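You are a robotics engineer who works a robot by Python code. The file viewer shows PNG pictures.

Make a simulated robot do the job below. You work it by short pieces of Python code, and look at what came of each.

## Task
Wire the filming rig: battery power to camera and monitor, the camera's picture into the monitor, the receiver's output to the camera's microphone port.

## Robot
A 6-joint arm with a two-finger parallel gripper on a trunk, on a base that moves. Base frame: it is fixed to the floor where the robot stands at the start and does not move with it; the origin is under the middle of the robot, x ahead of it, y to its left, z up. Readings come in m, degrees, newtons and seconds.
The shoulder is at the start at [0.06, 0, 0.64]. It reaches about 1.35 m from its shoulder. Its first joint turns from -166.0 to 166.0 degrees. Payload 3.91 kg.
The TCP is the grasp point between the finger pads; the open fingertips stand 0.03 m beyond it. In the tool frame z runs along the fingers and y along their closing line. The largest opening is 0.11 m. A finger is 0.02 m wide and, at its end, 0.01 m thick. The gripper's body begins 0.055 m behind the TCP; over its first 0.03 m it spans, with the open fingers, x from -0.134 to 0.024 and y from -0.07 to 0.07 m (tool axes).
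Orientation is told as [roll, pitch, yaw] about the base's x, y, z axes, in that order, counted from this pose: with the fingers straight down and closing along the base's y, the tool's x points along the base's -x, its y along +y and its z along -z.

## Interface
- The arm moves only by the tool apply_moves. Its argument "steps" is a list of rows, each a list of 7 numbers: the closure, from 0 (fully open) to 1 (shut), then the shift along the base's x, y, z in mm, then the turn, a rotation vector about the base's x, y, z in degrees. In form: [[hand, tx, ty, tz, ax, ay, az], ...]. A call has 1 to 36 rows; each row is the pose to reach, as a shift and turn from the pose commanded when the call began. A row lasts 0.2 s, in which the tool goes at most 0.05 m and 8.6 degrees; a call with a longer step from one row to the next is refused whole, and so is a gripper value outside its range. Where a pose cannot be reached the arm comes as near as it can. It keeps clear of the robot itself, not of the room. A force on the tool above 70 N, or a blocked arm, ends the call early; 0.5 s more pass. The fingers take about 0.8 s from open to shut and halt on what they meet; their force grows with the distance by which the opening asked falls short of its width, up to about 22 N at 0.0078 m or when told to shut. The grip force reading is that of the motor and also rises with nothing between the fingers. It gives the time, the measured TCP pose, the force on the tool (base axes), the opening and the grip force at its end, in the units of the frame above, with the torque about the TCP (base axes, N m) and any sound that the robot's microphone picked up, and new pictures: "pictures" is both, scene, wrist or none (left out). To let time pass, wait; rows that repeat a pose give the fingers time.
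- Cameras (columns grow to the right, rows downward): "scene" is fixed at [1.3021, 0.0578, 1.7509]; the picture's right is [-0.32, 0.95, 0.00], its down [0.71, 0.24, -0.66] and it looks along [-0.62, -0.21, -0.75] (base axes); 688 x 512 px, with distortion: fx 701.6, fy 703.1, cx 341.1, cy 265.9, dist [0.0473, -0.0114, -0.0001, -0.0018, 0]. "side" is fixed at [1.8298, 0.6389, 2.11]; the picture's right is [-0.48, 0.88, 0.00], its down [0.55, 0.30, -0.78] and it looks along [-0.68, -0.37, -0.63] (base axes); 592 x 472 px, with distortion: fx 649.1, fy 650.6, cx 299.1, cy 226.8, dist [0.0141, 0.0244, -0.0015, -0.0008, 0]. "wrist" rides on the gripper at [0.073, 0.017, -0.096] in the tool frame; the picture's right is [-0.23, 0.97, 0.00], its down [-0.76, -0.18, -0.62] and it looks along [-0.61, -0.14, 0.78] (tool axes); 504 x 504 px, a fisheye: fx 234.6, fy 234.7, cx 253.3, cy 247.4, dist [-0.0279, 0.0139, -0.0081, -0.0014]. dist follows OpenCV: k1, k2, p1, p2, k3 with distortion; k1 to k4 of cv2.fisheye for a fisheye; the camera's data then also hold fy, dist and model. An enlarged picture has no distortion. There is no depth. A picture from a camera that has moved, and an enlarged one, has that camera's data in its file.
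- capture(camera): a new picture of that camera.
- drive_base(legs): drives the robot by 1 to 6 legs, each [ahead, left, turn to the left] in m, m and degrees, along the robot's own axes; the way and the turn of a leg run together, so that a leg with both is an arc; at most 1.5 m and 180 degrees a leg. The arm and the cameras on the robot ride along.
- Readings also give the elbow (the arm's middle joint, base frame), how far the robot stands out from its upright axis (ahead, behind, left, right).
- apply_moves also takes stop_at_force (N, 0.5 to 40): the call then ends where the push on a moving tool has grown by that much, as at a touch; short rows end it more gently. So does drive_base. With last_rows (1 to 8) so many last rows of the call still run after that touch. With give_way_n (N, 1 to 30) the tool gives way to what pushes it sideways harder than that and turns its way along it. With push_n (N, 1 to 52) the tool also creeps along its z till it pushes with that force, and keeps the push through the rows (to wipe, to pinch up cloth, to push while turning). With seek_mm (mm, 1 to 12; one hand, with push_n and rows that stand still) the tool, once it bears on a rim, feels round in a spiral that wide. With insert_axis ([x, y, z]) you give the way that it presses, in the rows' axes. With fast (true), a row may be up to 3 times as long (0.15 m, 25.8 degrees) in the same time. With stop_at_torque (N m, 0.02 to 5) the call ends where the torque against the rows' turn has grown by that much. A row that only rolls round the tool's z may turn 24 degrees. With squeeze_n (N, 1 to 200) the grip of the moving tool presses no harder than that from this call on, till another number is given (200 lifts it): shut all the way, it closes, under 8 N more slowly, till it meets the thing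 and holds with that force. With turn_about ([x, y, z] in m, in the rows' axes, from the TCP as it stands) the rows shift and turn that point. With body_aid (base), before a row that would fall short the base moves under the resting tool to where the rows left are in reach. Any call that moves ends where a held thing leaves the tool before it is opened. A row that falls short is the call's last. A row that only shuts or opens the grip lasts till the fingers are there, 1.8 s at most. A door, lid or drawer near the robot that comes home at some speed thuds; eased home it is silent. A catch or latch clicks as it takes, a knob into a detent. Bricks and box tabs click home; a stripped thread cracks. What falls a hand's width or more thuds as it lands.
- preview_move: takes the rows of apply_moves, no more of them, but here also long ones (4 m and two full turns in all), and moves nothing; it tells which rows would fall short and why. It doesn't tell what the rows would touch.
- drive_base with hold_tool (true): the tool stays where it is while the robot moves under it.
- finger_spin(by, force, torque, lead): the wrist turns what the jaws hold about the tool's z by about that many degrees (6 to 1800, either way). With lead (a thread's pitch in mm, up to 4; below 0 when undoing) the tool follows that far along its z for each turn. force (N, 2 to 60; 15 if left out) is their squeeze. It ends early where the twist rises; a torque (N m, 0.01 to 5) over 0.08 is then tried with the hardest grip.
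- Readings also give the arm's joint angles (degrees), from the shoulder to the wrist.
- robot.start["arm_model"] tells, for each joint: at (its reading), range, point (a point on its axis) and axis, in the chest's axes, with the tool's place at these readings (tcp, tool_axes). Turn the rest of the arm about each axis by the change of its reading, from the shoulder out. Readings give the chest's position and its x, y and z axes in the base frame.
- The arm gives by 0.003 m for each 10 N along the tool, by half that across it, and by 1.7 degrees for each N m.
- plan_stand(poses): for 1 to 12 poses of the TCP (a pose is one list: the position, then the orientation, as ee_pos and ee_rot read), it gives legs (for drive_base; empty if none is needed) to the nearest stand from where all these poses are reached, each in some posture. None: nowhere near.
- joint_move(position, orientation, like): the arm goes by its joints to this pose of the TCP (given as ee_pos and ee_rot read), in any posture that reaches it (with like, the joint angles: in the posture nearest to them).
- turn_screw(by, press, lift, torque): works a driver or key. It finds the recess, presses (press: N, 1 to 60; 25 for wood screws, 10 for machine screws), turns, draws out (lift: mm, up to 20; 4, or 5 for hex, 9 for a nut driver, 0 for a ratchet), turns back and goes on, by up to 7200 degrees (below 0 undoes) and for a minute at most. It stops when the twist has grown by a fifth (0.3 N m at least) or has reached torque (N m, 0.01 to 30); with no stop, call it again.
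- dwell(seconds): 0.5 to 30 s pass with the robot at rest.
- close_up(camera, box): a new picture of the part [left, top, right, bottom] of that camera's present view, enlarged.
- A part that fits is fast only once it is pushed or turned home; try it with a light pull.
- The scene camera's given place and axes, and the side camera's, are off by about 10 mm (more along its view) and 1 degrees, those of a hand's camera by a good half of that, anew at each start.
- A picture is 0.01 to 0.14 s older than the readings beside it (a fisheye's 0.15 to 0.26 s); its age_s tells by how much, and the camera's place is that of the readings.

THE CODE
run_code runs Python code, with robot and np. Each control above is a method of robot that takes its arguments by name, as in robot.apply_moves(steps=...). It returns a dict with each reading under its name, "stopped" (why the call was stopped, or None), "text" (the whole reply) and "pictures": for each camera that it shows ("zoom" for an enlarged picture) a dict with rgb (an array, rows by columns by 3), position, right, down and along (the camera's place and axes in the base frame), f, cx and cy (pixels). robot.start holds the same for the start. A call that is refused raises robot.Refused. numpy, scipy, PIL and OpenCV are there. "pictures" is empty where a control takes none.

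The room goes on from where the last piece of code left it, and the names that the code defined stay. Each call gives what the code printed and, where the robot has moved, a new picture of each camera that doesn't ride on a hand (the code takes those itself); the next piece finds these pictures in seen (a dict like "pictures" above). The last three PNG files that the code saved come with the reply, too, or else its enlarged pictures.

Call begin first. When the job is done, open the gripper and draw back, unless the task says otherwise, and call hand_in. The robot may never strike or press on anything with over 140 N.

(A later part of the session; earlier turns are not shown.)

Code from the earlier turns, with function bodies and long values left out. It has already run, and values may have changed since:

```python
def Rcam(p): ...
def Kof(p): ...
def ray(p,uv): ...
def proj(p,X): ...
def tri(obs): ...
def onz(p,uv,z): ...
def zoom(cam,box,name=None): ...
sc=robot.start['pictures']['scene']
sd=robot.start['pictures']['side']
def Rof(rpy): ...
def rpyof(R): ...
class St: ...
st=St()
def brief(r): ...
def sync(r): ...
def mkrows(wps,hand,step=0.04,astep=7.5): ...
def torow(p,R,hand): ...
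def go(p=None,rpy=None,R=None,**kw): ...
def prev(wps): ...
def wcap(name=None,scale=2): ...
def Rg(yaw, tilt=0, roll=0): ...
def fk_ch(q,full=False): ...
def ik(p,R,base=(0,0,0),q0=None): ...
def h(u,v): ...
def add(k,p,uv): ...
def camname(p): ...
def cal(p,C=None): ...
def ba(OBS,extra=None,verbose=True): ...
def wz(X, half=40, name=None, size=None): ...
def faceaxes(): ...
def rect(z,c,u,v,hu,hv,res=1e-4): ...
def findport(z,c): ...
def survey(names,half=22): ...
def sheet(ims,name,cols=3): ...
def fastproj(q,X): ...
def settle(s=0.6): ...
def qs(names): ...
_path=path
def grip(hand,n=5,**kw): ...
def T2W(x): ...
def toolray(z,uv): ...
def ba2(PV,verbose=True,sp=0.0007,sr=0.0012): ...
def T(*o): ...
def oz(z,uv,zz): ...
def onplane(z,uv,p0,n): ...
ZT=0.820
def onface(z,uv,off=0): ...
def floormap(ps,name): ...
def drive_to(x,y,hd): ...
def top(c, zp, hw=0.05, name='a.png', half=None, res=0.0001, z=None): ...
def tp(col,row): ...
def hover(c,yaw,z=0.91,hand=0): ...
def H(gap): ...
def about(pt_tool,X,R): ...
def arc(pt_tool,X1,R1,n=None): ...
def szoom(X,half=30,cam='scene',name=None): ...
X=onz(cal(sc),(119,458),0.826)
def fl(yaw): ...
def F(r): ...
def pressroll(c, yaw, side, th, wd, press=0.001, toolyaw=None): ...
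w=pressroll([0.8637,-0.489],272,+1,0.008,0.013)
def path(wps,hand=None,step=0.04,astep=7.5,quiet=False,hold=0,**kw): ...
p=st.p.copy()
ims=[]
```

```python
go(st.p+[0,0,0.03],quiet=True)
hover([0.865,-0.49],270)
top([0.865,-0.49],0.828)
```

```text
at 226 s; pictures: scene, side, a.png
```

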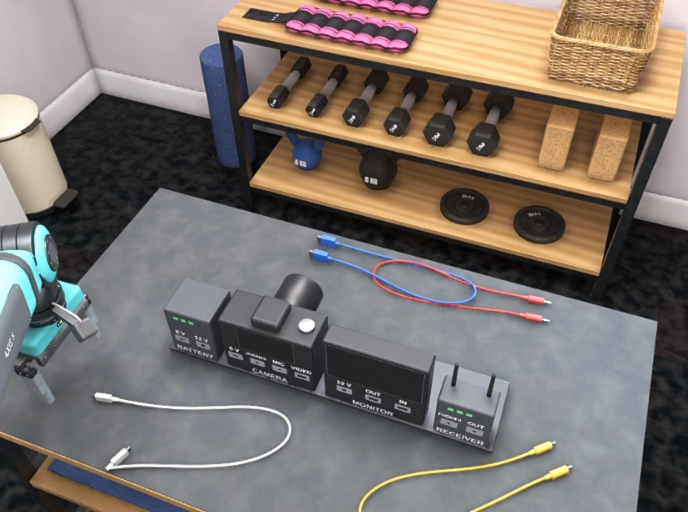

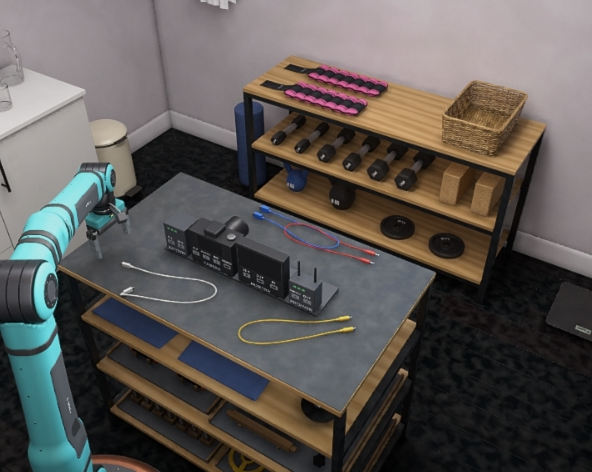

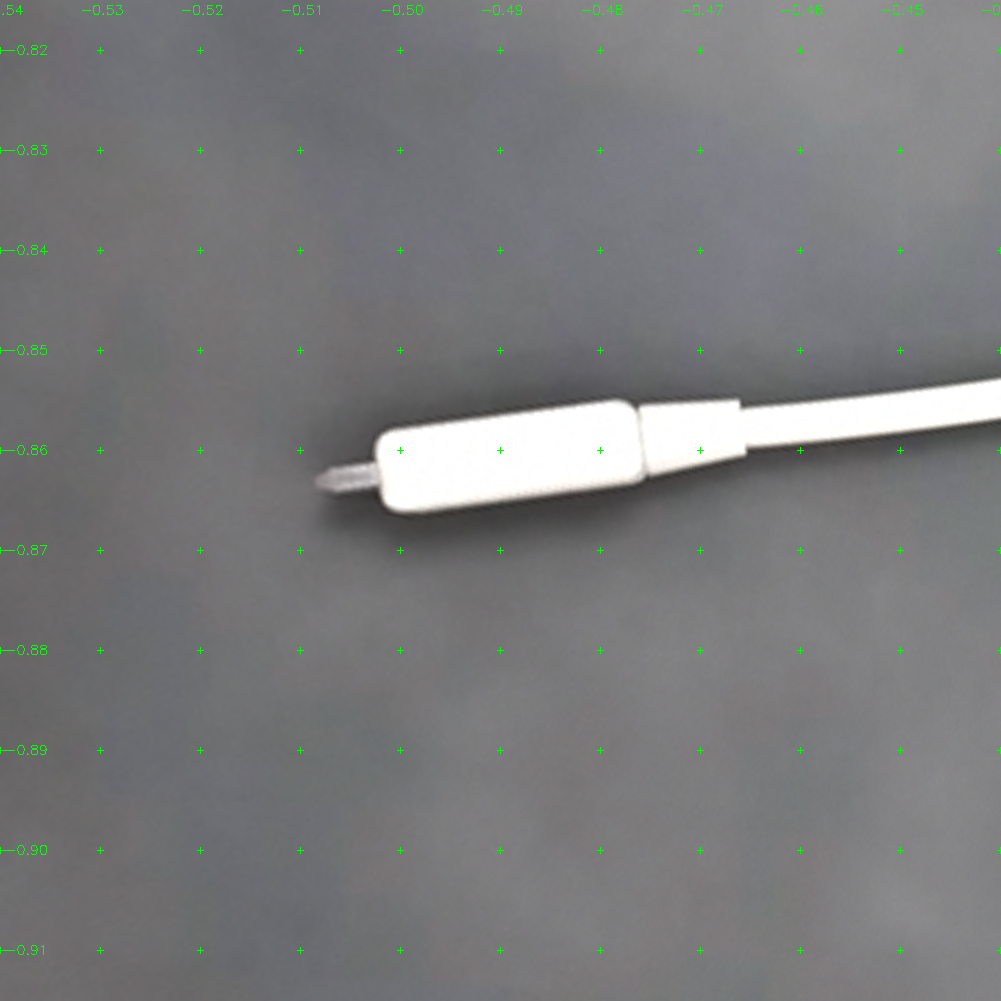

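```python
f,l=fl(159.5);c=np.array([0.9283,-0.4102,0])-f*0.005
path([([0.90,-0.45,0.95],Rg(270,0)),([c[0],c[1],0.95],Rg(215,0)),([c[0],c[1],0.89],Rg(159.5,0))],hand=H(0.015),quiet=True);settle()
go([c[0],c[1],0.868],step=0.01,quiet=True);settle()
k0=wz(T2W([0,0,0.035]),60)
go([c[0],c[1],0.8565],step=0.003,stop_at_force=3,quiet=True)
r=grip(1.0,6,squeeze_n=200);brief(r)
go(st.p+[0,0,0.015],step=0.005,quiet=True);settle()
k1=wz(T2W([0,0,0.035]),60)
path(arc([0.031,0,0.03],[0.925,-0.425,0.842],Rg(275,0)),quiet=True);settle()
k2=wz(T2W([0.02,0,0.035]),80)
sheet([k0['rgb'],k1['rgb'],k2['rgb']],'a.png')
```

```text
pos [ 0.9335 -0.4108  0.8556] rot [0.0, 0.0, 159.4] F [-0.7, 0.7, 2.0] T [-0.01, 0.0, -0.03] gap 0.0069 ff 22.0 J [-23.9, -6.2, 0.0, 119.3, 0.1, 66.8, 42.6] stop: None
   > mean force: [-0.11, 0.18, 0.39]
   > joints allow a turn about the tool's z of: [130.0, -210.0]
at 245 s; pictures: scene, side, a.png
```

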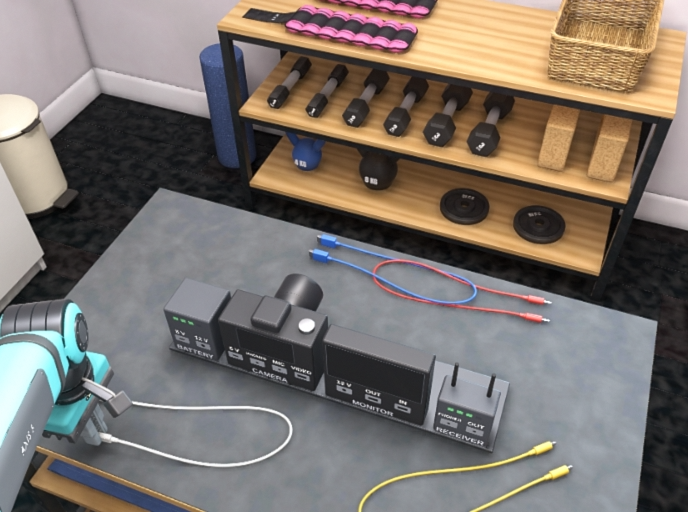

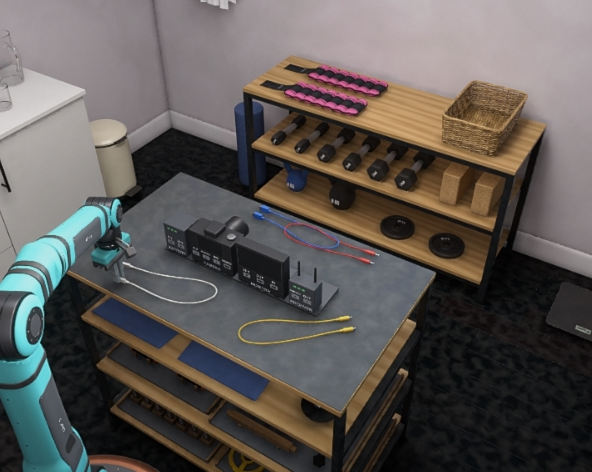

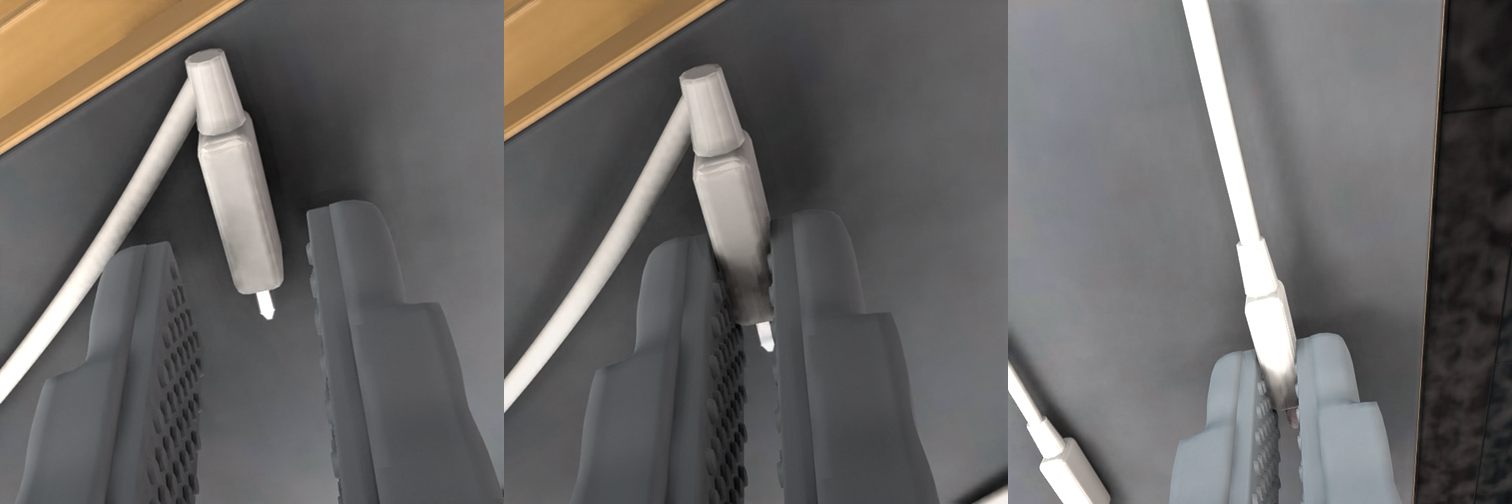

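```python
w=arc([0,0,0.03],[0.922,-0.456,0.845],Rg(275,0,-65));prev(w)
path(w,quiet=True)
r=path(arc([0,0,0.03],[0.922,-0.456,0.8350],Rg(275,0,-65)),step=0.003,stop_at_force=3);settle()
k0=wz(T2W([0.01,0,0.035]),60)
grip(H(0.012),4);settle()
k1=wz(T2W([0.01,0,0.035]),60)
go(st.p+[0.02,0,0.003],step=0.003,quiet=True);settle()
k2=wz(T2W([0.01,0,0.045]),60)
sheet([k0['rgb'],k1['rgb'],k2['rgb']],'b.png')
path(arc([0,0,0.03],[0.93,-0.46,0.89],Rg(270,0,0)),quiet=True)
hover([0.91,-0.45],270)
top([0.91,-0.45],0.828)
```

```text
every row is in reach
pos [ 0.9499 -0.4531  0.8467] rot [-64.8, 0.1, -85.3] F [-0.8, 0.2, 0.0] T [-0.03, 0.01, -0.03] gap 0.0069 ff 22.2 J [-40.9, -16.6, 0.0, 142.8, -100.9, 31.4, 28.8] stop: None
   > joints allow a turn about the tool's z of: [140.0, -200.0]
at 258 s; pictures: scene, side, b.png, a.png
```

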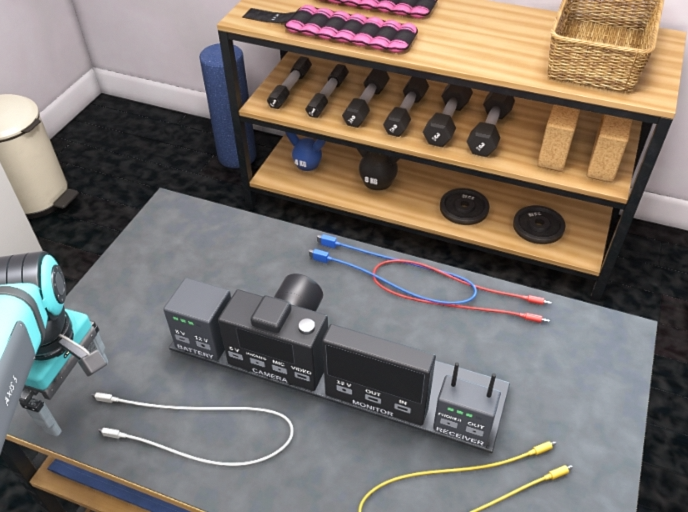

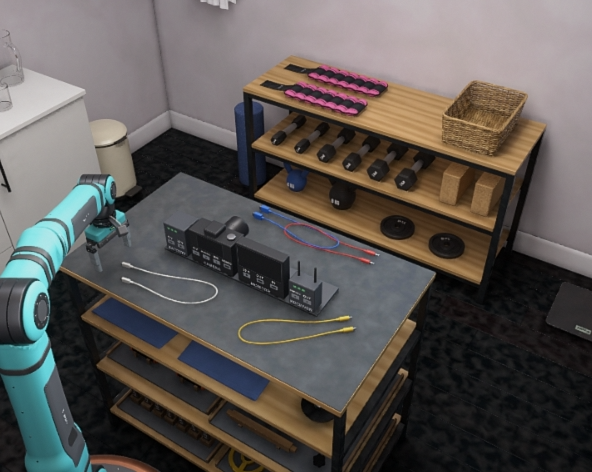

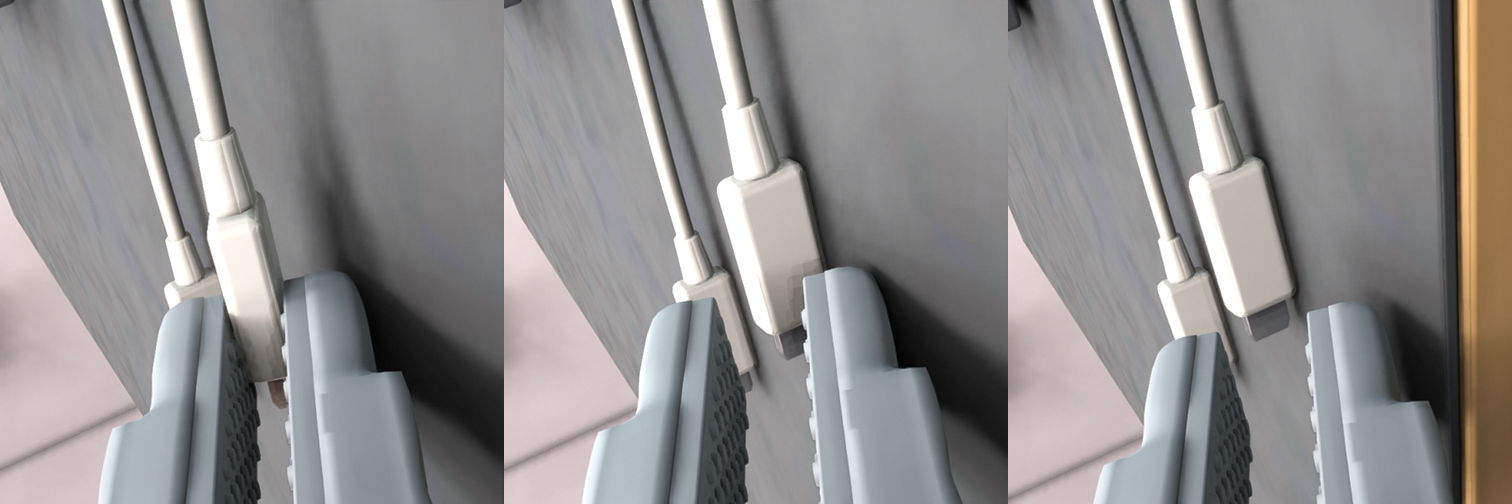

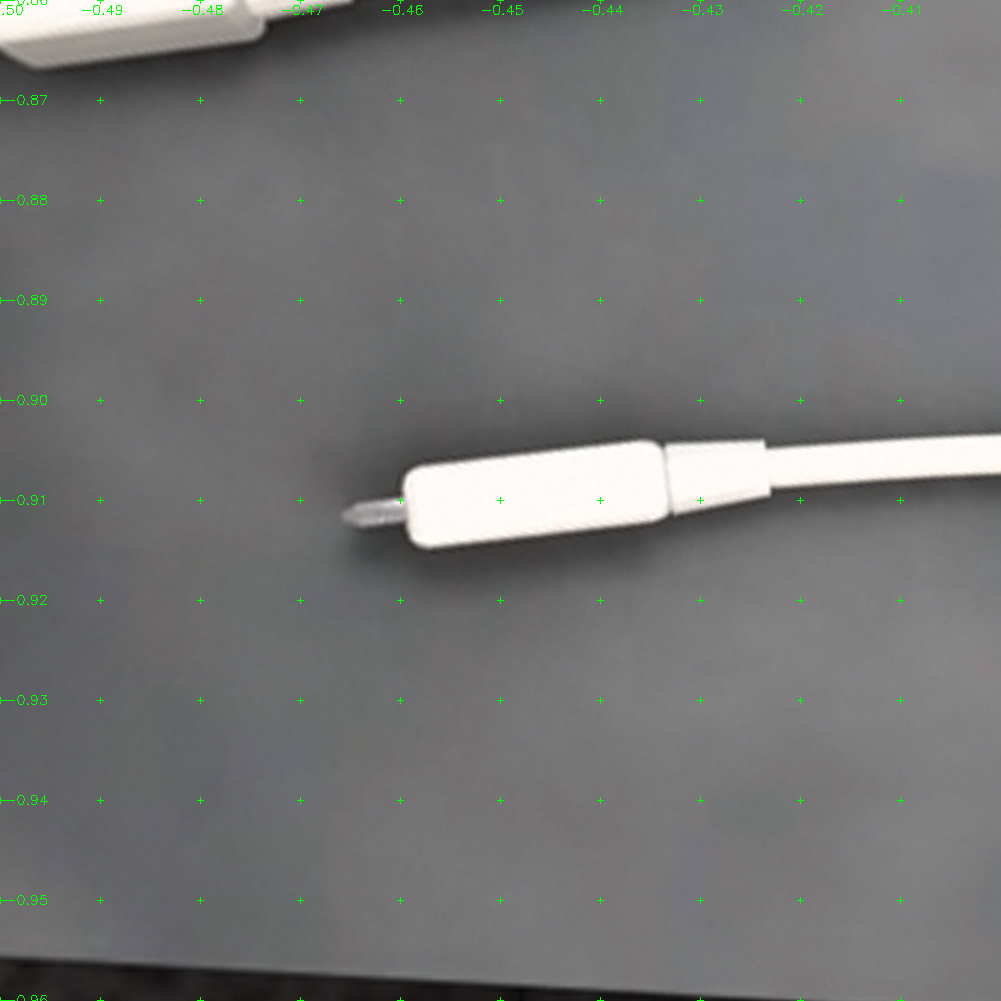

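```python
def settle(s=0.6,filt=True):
    r=robot.dwell(seconds=s); st.last=r
    if filt and np.linalg.norm(F(r))<1.0:
        e=np.array(r['ee_pos'])-st.p
        if np.linalg.norm(e)<0.005: st.p=st.p+0.3*e
    return r
def open_keep(side,gap0,gap1,n=4):
    # open while the finger on tool-y 'side' stays put
    rows=[]
    for i in range(1,n+1):
        g=gap0+(gap1-gap0)*i/n; rows.append(torow(st.p-st.R[:,1]*side*(g-gap0)/2,st.R,H(g)))
    rows+=[rows[-1]]*2
    r=robot.apply_moves(steps=rows);st.last=r;st.hand=H(gap1);st.p=st.p-st.R[:,1]*side*(gap1-gap0)/2;return r
c=np.array([0.9093,-0.4465,0]);yw=276.4
go(c+[0,0,0.885],R=Rg(yw,0),hand=H(0.02),quiet=True);grip(H(0.02),3);settle()
go(c+[0,0,0.8595],step=0.01,quiet=True);settle()
r=grip(1.0,6,squeeze_n=200);brief(r)
go(st.p+[0,0,0.012],step=0.005,quiet=True)
path(arc([0,0,0.03],c+[0,0,0.838],Rg(yw,0,-47)),quiet=True);settle()
k0=wz(T2W([0.0,0,0.035]),50)
r=go(st.p+[0,0,-0.012],step=0.001,stop_at_force=1.5,quiet=True);r=settle();print('fingertip centre z',T2W([0,0,0.03]),F(r))
k1=wz(T2W([0.0,0,0.035]),50)
sheet([k0['rgb'],k1['rgb']],'b.png',2)
szoom(T2W([0,0,0.03]),25,'side',name='a.png')
```

```text
pos [ 0.9094 -0.4463  0.8589] rot [0.1, 0.3, -83.4] F [0.2, 0.0, 0.0] T [0.01, -0.01, 0.04] gap 0.007 ff 21.5 J [-26.5, -2.8, 0.0, 115.5, -0.3, 67.4, -71.8] stop: None
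   > mean force: [0.12, 0.11, 0.09]
   > joints allow a turn about the tool's z of: [240.0, -100.0]
pos [ 0.9293 -0.4437  0.8501] rot [-47.0, 0.0, -83.6] F [0.6, 0.0, 1.2] T [0.04, 0.0, -0.01] gap 0.007 ff 22.3 J [-34.5, -15.8, 0.0, 135.5, -50.8, 24.7, -23.5] stop: stopped in row 10: the force on the tool changed by as much as was asked; the commanded pose now lies on the row's line, as far along as the tool got
   > joints allow a turn about the tool's z of: [190.0, -150.0]
   > stopped in row 10: the force on the tool changed by as much as was asked; the commanded pose now lies on the row's line, as far along as the tool got
fingertip centre z [ 0.9075 -0.446   0.8296] [0.07 0.04 0.43]
at 270 s; pictures: scene, side, b.png, a.png
```

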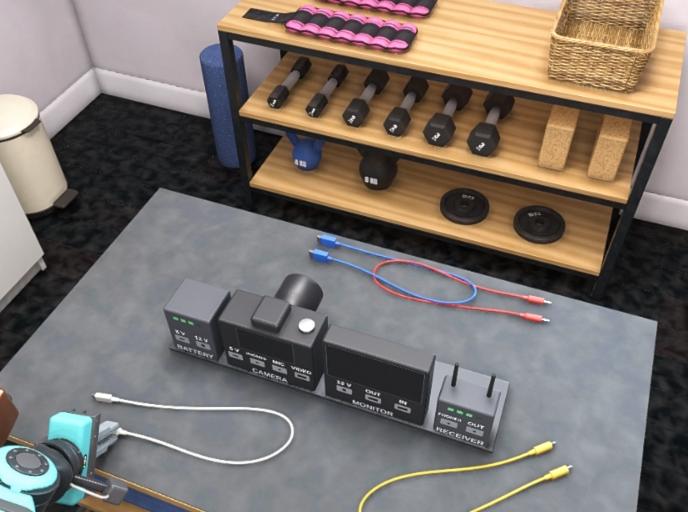

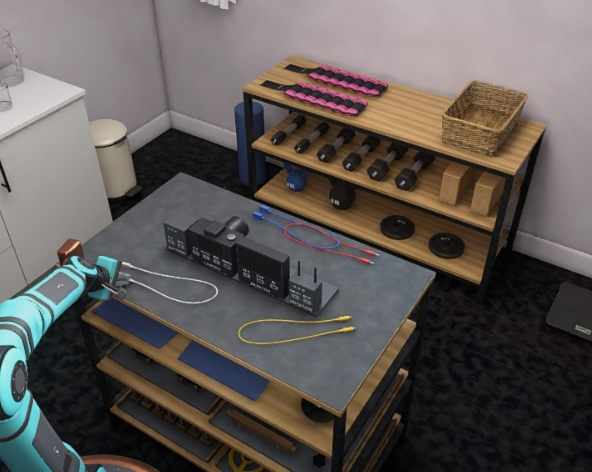

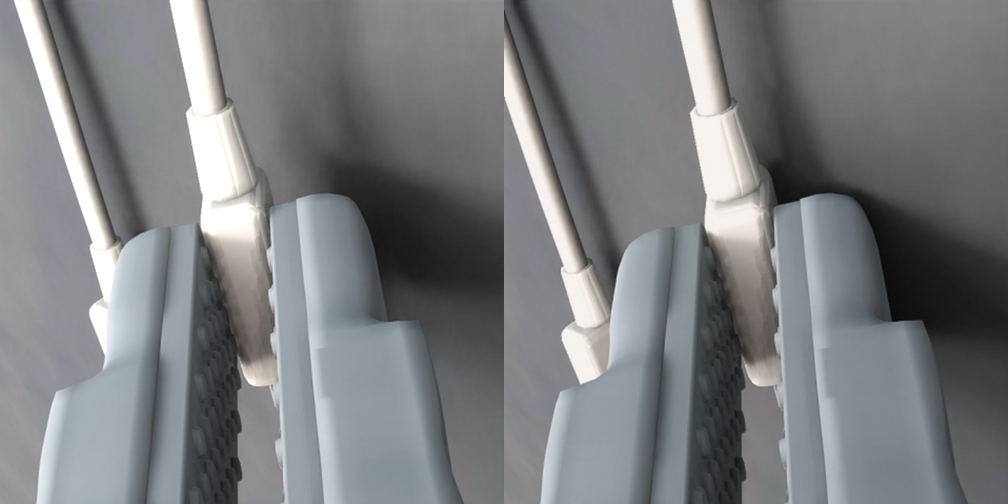

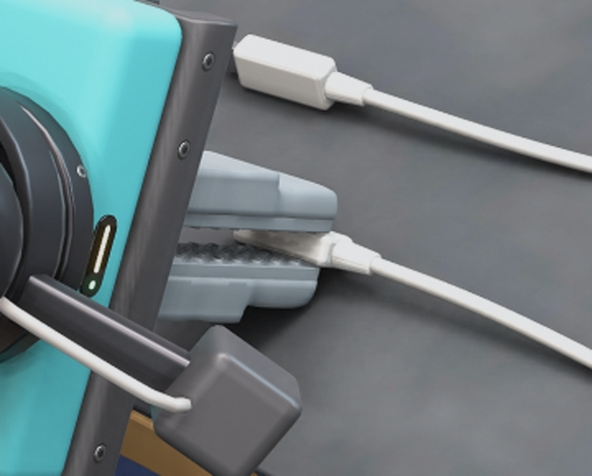

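```python
print(st.R[:,1])
go(st.p+[0,0,0.0005],quiet=True)
open_keep(+1,0.007,0.016);r=settle();print(F(r))
ims=[wz(T2W([0.0,0.004,0.038]),50)['rgb']]
for i in range(2):
    go(st.p+[0.006,0,0.0],step=0.001,quiet=True);settle();ims.append(wz(T2W([0.0,0.004,0.04]),50)['rgb'])
sheet(ims,'b.png',3)
szoom(T2W([0,0,0.03]),25,'side',name='a.png')
```

```text
[ 0.6777  0.076  -0.7314]
[-0.17  0.27 -0.16]
at 277 s; pictures: scene, side, b.png, a.png
```

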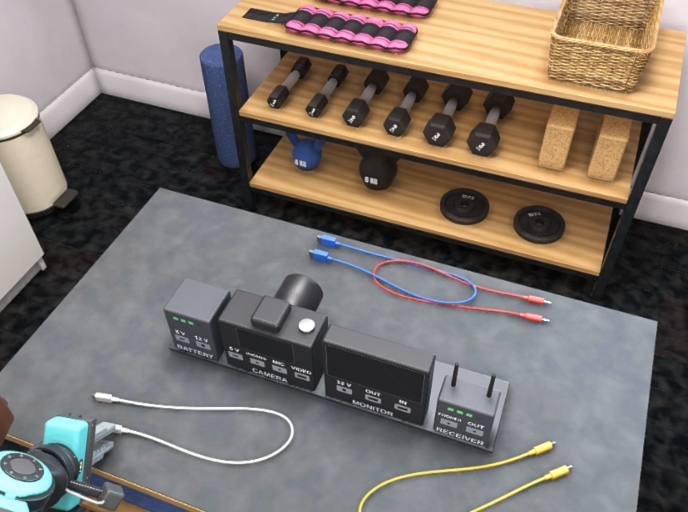

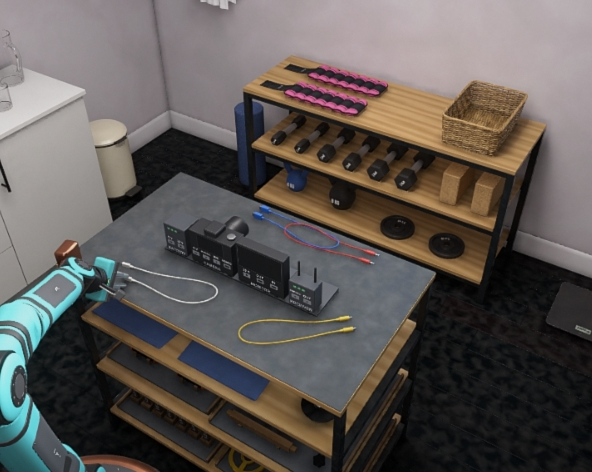

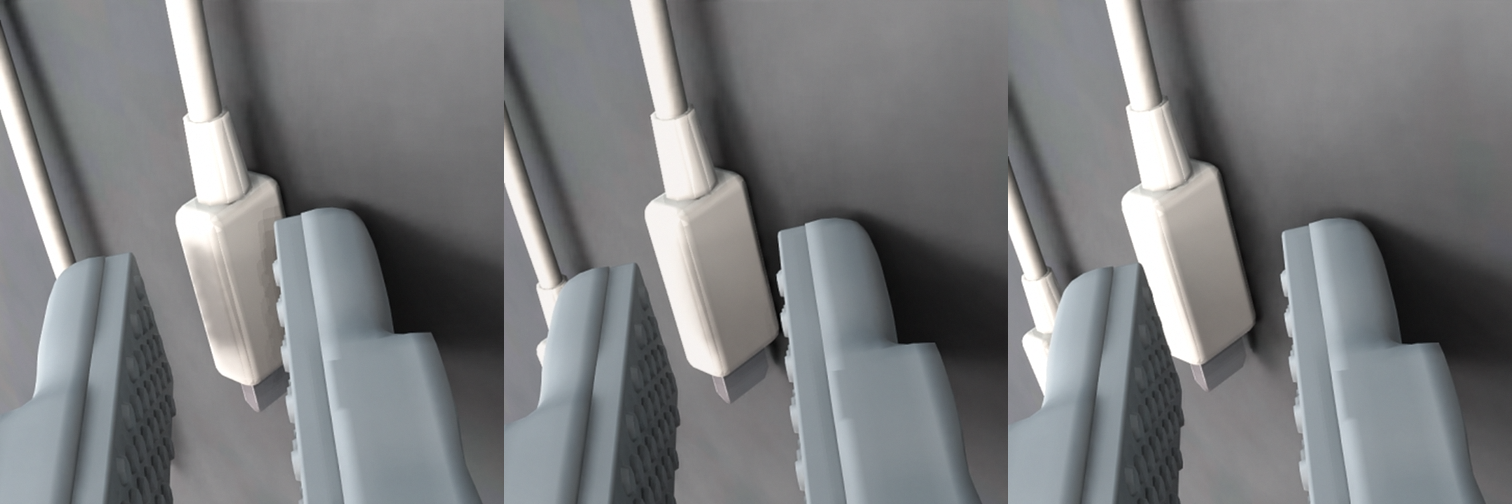

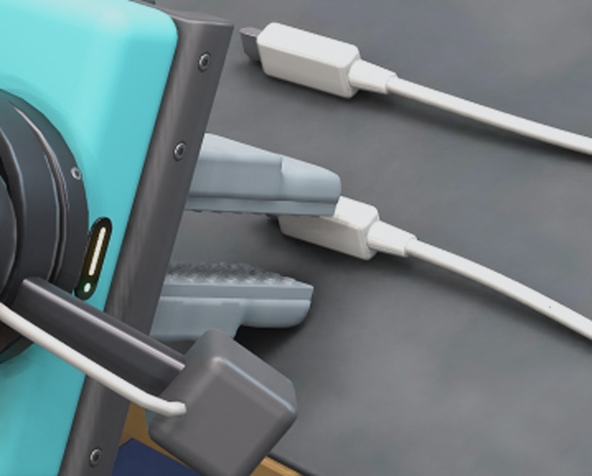

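```python
open_keep(+1,0.016,0.03)
go(st.p+[0.01,0,0.025],step=0.01,quiet=True)
path(arc([0,0,0.03],[0.91,-0.45,0.89],Rg(270,0,0)),quiet=True)
hover([0.905,-0.447],270)
top([0.905,-0.447],0.8333)
```

```text
at 284 s; pictures: scene, side, a.png
```

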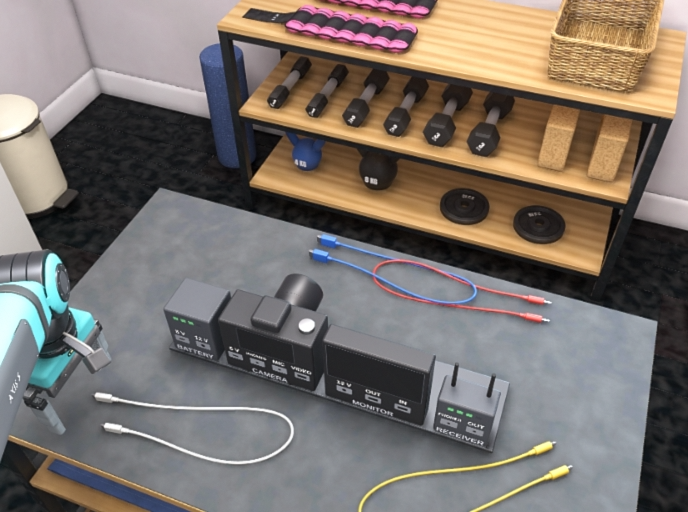

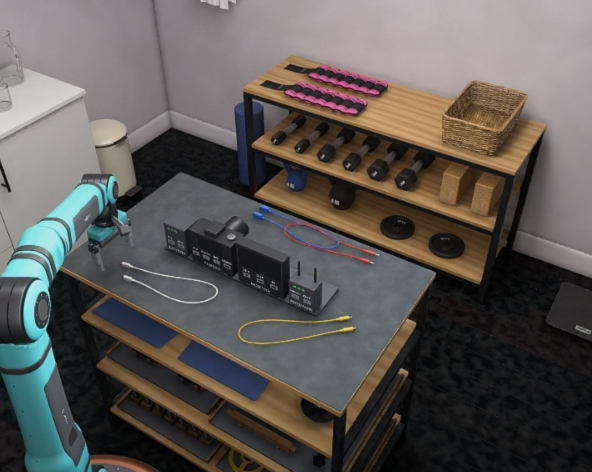

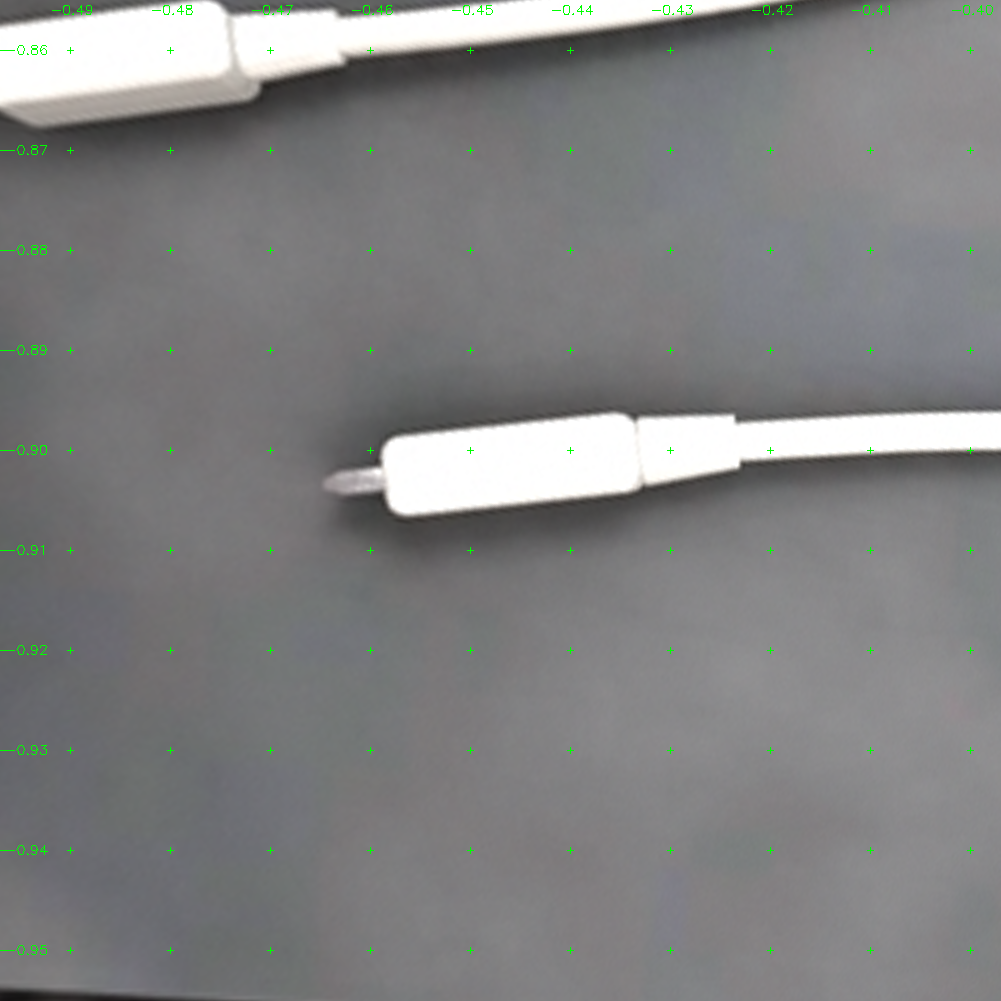

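```python
def pressroll(c,yaw,side,th,wd,press=0.0013,beta=15,s1=0.006,gap=0.008,end=64):
    f,l=fl(yaw);d=l*side;R=Rg((yaw-90*side)%360,beta);up=np.array([0,0,1.])
    O=np.array([c[0],c[1],ZT])+d*th/2
    def tcp(t):
        if t<=np.radians(beta): a,b,s=0,wd,s1
        else: a,b,s=-th,wd,s1-th
        X=O+d*(a*np.cos(t)+b*np.sin(t))+up*(-a*np.sin(t)+b*np.cos(t))
        return about([s,0,0.03],X,R)
    go(tcp(0)+up*0.03,R=R,hand=H(gap),quiet=True);grip(H(gap),3);settle()
    go(tcp(0)+up*0.006,step=0.01,quiet=True);settle()
    r=_path([(tcp(0)-up*0.004,R)],step=0.001,stop_at_force=1.5,quiet=True)
    dz=st.p[2]-tcp(0)[2];print('touch dz',dz,F(settle(filt=False)))
    w=[(tcp(0)+up*(dz-press),R)]+[(tcp(t)+up*(dz-press),R) for t in np.radians(np.arange(4,end+1,4))]
    zf=about([s1-th,0,0.03],O+up*th,R)[2]+dz-press
    w2=[(np.array([*w[-1][0][:2],z]),R) for z in np.linspace(w[-1][0][2],zf,6)[1:]]
    return w,w2
go([0.91,-0.446,0.95],R=Rg(230,0),quiet=True)
w,w2=pressroll([0.9015,-0.4458],275.8,+1,0.008,0.0133)
ims=[]
for part in(w[:5],w[5:11],w[11:],w2):
    path(part,quiet=True);r=settle(filt=False);print(r['ee_pos'],st.p,F(r));ims.append(szoom(T2W([0,0,0.035]),22,'side')['rgb'])
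sheet(ims,'a.png',2)
```

```text
pos [ 0.9071 -0.4447  0.8638] rot [0.1, -14.8, -174.2] F [0.3, 1.0, 1.6] T [0.03, 0.02, -0.01] gap 0.008 ff 0.2 J [-28.3, -7.4, 0.0, 120.3, -6.3, 53.2, 23.7] stop: stopped in row 9: the force on the tool changed by as much as was asked; the commanded pose now lies on the row's line, as far along as the tool got
   > joints allow a turn about the tool's z of: [140.0, -190.0]
   > stopped in row 9: the force on the tool changed by as much as was asked; the commanded pose now lies on the row's line, as far along as the tool got
touch dz -3.0689059287047904e-05 [0.2  0.35 0.74]
[0.9109, -0.4455, 0.8631] [ 0.9111 -0.4448  0.8621] [-0.59 -0.27  2.5 ]
[0.9175, -0.445, 0.8637] [ 0.9175 -0.4442  0.8625] [ 0.74 -0.52  2.62]
[0.9245, -0.4446, 0.8609] [ 0.9235 -0.4436  0.8602] [1.54 0.78 3.41]
[0.9233, -0.4439, 0.8529] [ 0.9235 -0.4436  0.8551] [-0.34 -0.16  0.11]
at 301 s; pictures: scene, side, a.png
```

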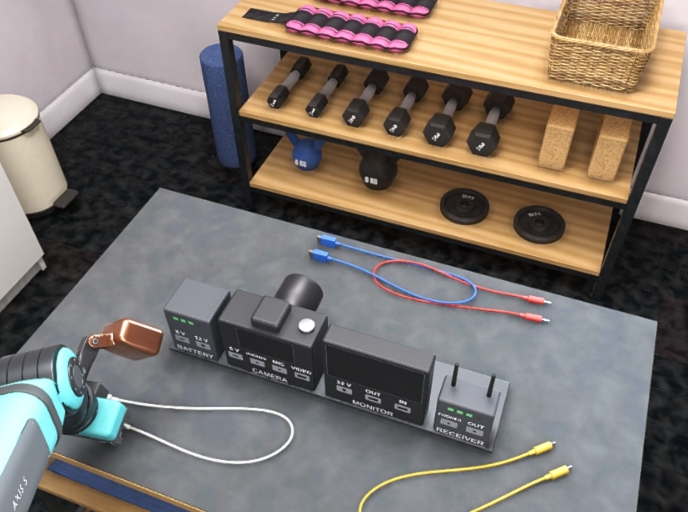

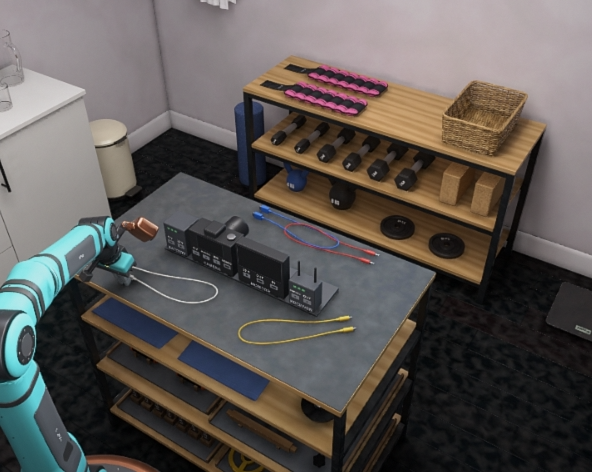

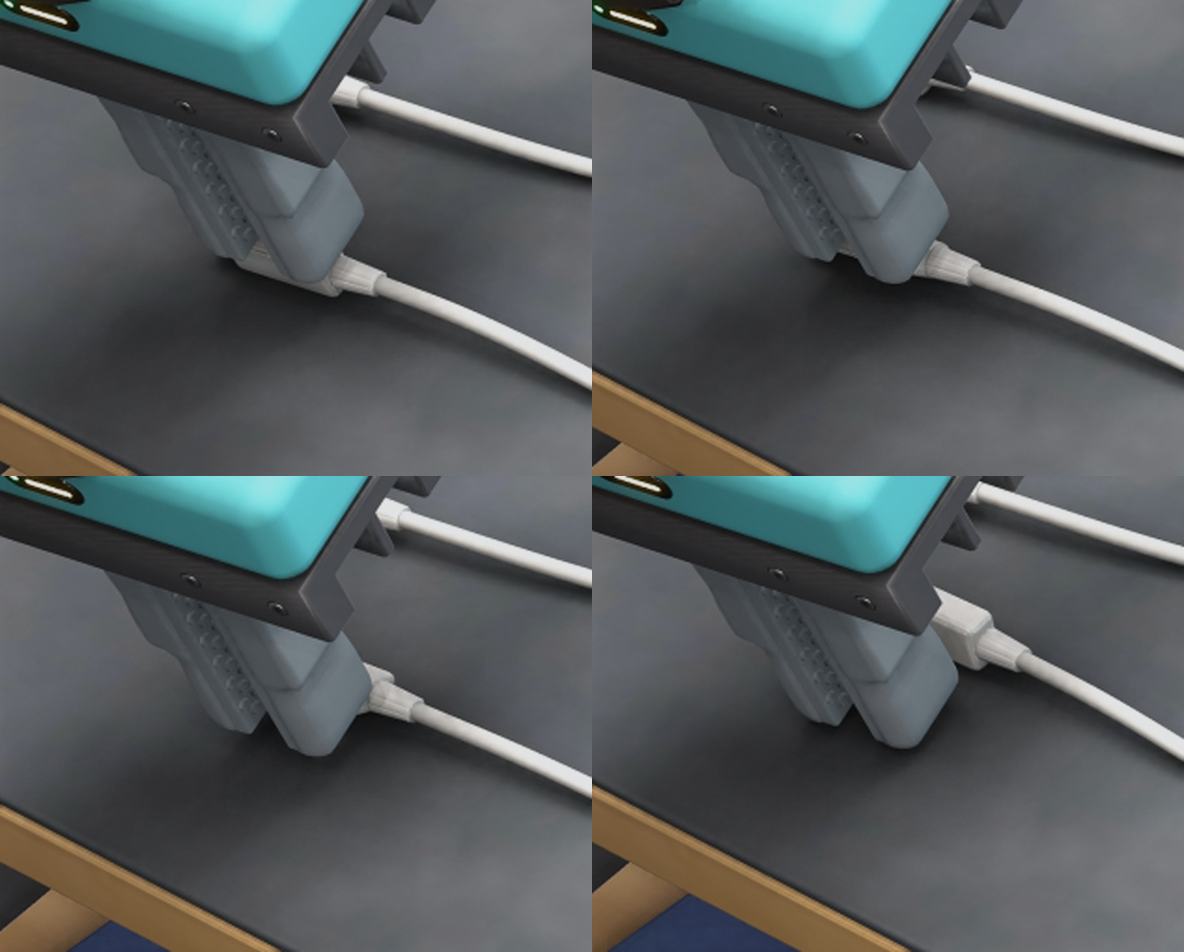

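```python
go(st.p+[0,0,0.05],quiet=True)
go([0.90,-0.5,0.93],R=Rg(230,0),quiet=True)
hover([0.89,-0.45],270)
top([0.89,-0.45],0.8333,name='b.png')
hover([0.92,-0.655],270,z=0.93)
top([0.93,-0.655],0.82,name='a.png')
```

```text
at 309 s; pictures: scene, side, b.png, a.png
```

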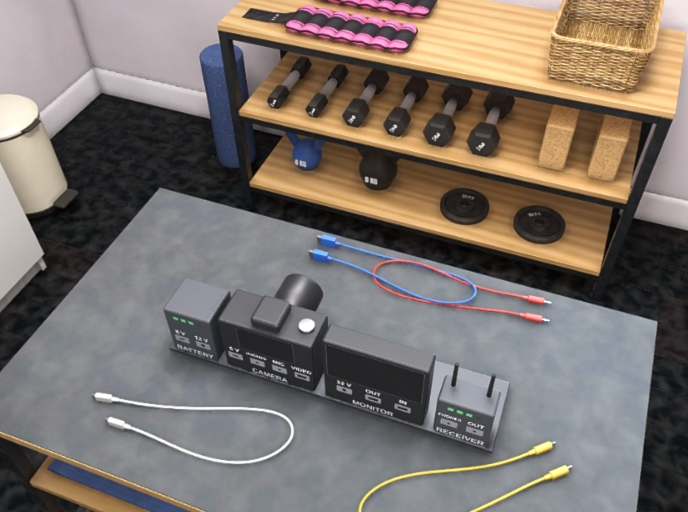

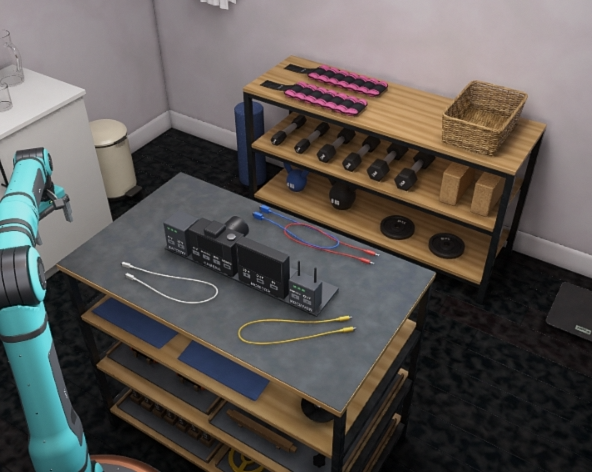

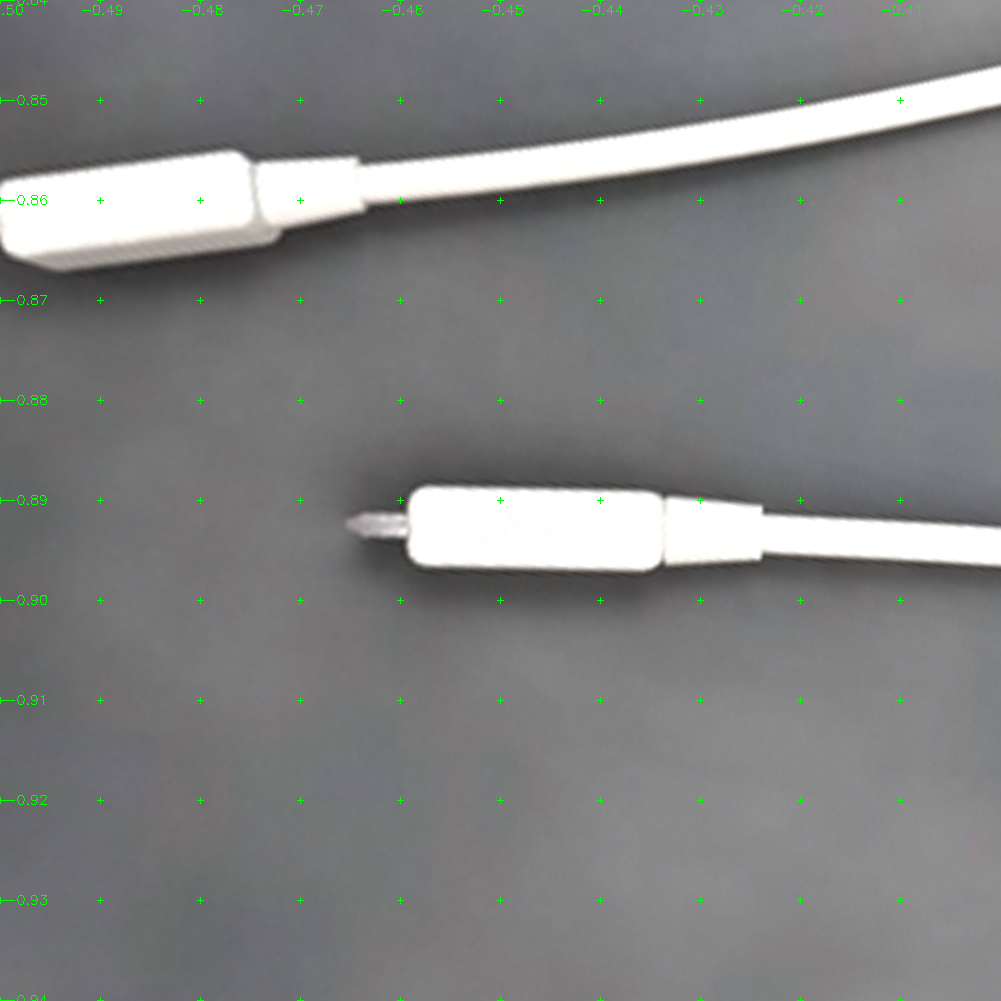

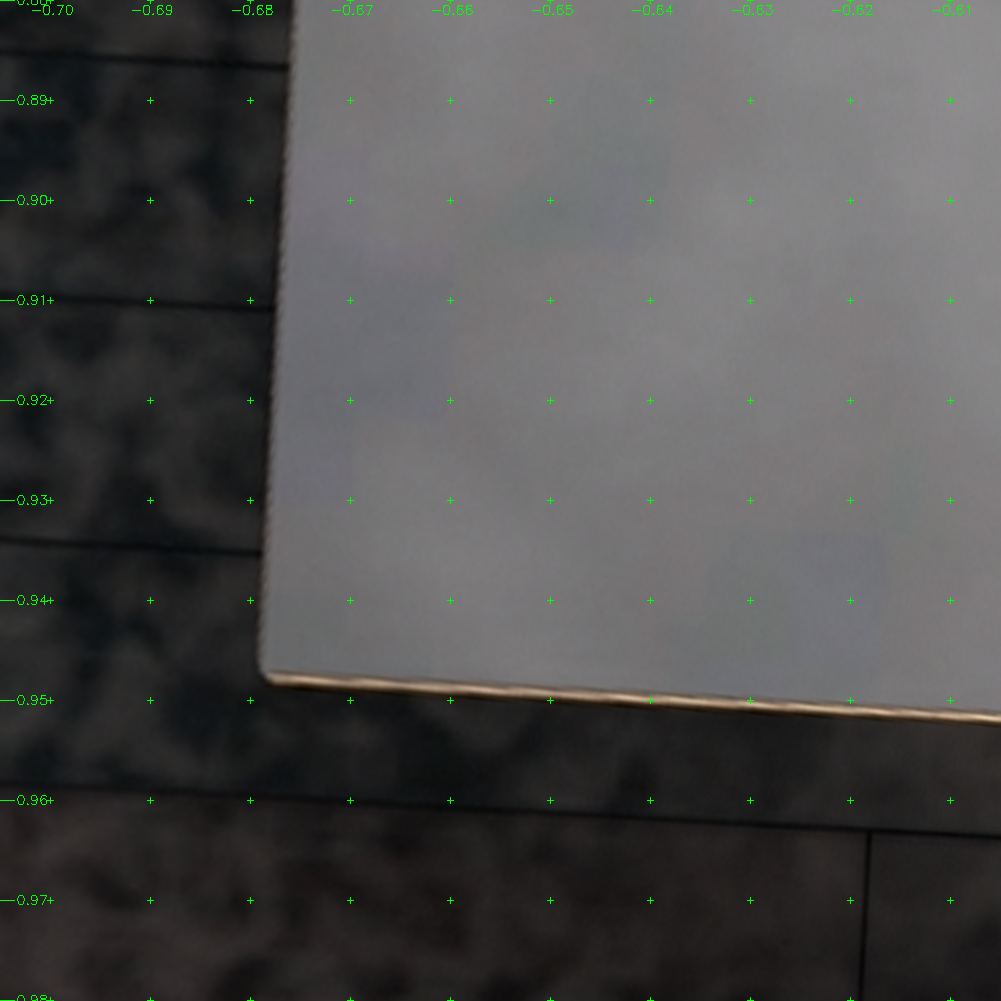

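```python
def pinch_upright(c,yaw,gap=0.02,zt=0.856):
    c=np.array([c[0],c[1],0.])
    go(c+[0,0,0.90],R=Rg(yaw,0),hand=H(gap),quiet=True);grip(H(gap),3);settle()
    go(c+[0,0,0.872],step=0.015,quiet=True);settle()
    r=go(c+[0,0,zt],step=0.004,quiet=True,stop_at_force=3)
    r=grip(1.0,6,squeeze_n=200);print('gap',r['finger_gap'],r['force'])
go([0.89,-0.47,0.93],R=Rg(270,0),quiet=True)
pinch_upright([0.8928,-0.4463],269)
go(st.p+[0,0,0.012],step=0.006,quiet=True)
path([([0.915,-0.55,0.868],Rg(270,0)),([0.922,-0.64,0.866],Rg(260,0)),([0.9052,-0.6963,0.864],Rg(250,0))],step=0.012,astep=3,quiet=True);settle()
go([0.9052,-0.6963,0.853],step=0.003,quiet=True,stop_at_force=1.5);r=settle();brief(r)
wcap('a.png')
print(ik(about([0,0,0.026],[0.905,-0.698,0.823],Rg(250,25,-90)),Rg(250,25,-90),st.last['robot x, y, heading'],q0=[-50,-10,135,-110,55,40]))
```

```text
gap 0.007 [0.1, -0.2, 0.9]
pos [ 0.906  -0.6966  0.8535] rot [0.0, 0.2, -110.1] F [-0.5, 0.2, -0.2] T [-0.01, 0.01, 0.0] gap 0.007 ff 22.2 J [-45.7, 10.9, 0.0, 100.1, -0.1, 69.0, -26.1] stop: None
   > mean force: [0.26, -0.16, 0.02]
(array([ -62.2,    9.7,  131.1, -118.1,   68.8,   56. ]), 0.0)
at 326 s; pictures: scene, side, a.png
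```

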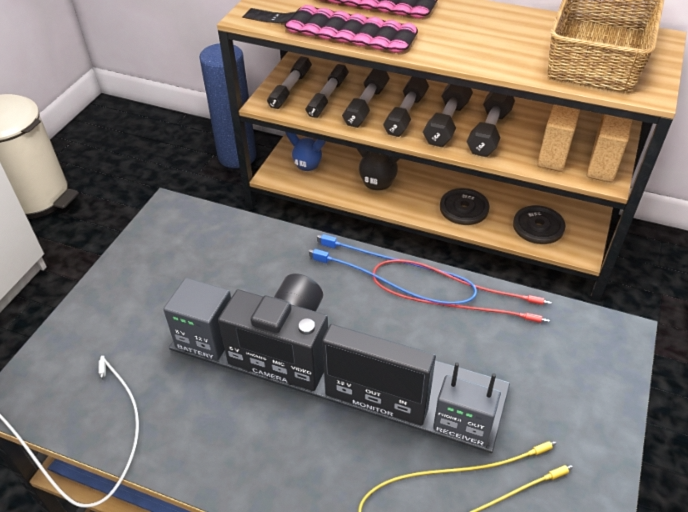

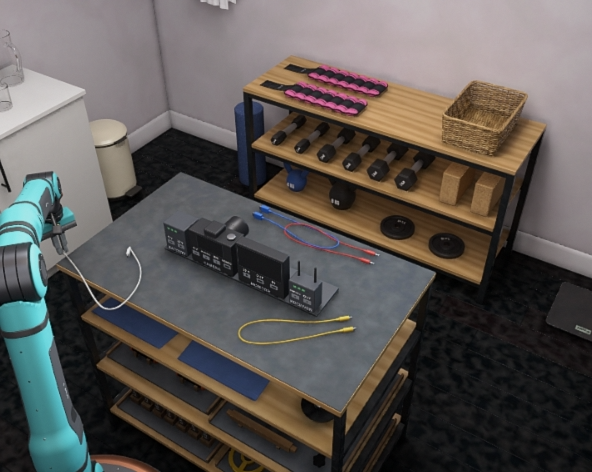

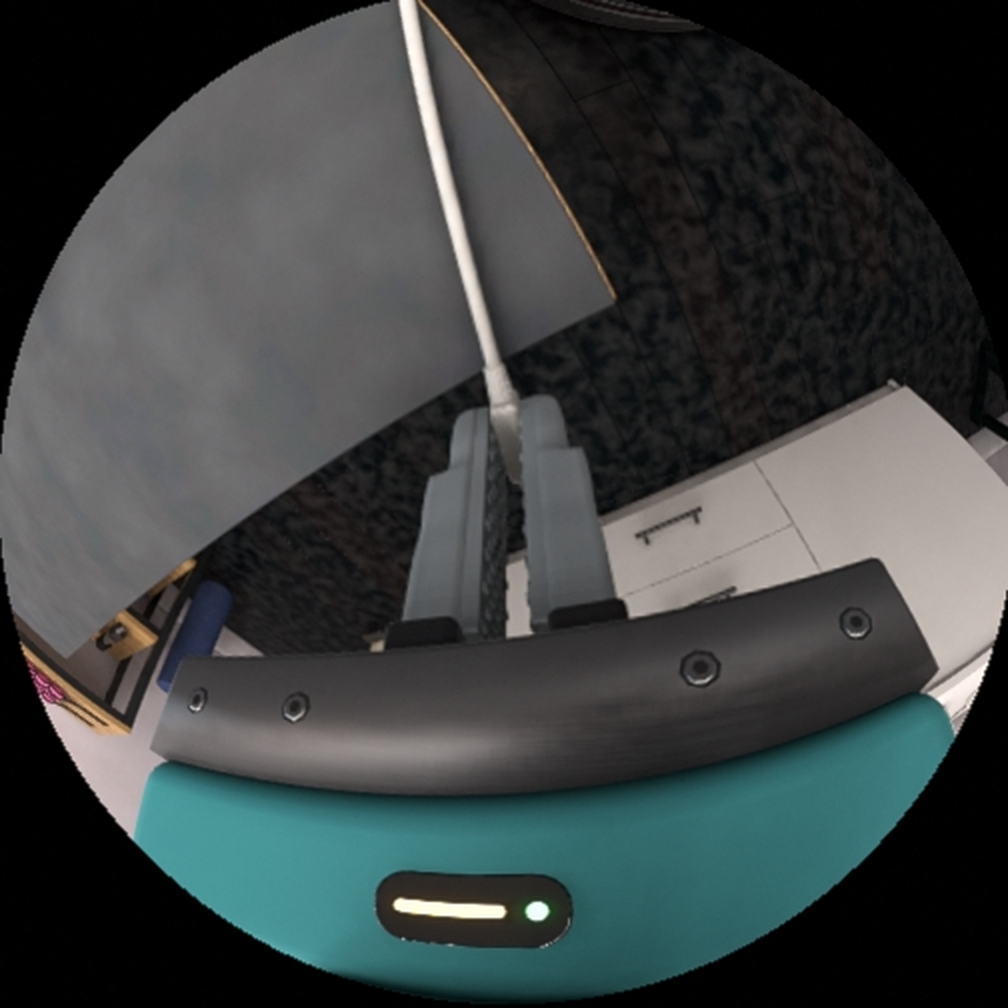

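```python
def plan(cam='side',c=(0.85,-0.42),hw=0.3,name='a.png',zp=0.823):
    c0=sc if cam=='scene' else sd; W,Hh=(688,512) if cam=='scene' else (592,472)
    uv=proj(cal(c0),[[c[0]+a*hw,c[1]+b*hw,zp] for a in(-1,1) for b in(-1,1)])
    lo=np.clip(uv.min(0),0,[W,Hh]);hi=np.clip(uv.max(0),0,[W,Hh])
    z=zoom(cam,[*lo,*hi]); return top(c,zp,hw,name,res=hw/450,z=z)
plan('side',(0.88,-0.5),0.25)
szoom(onz(cal(sc),(103,367),0.826),30,name='b.png')
```

```text
at 326 s; pictures: a.png, b.png
```

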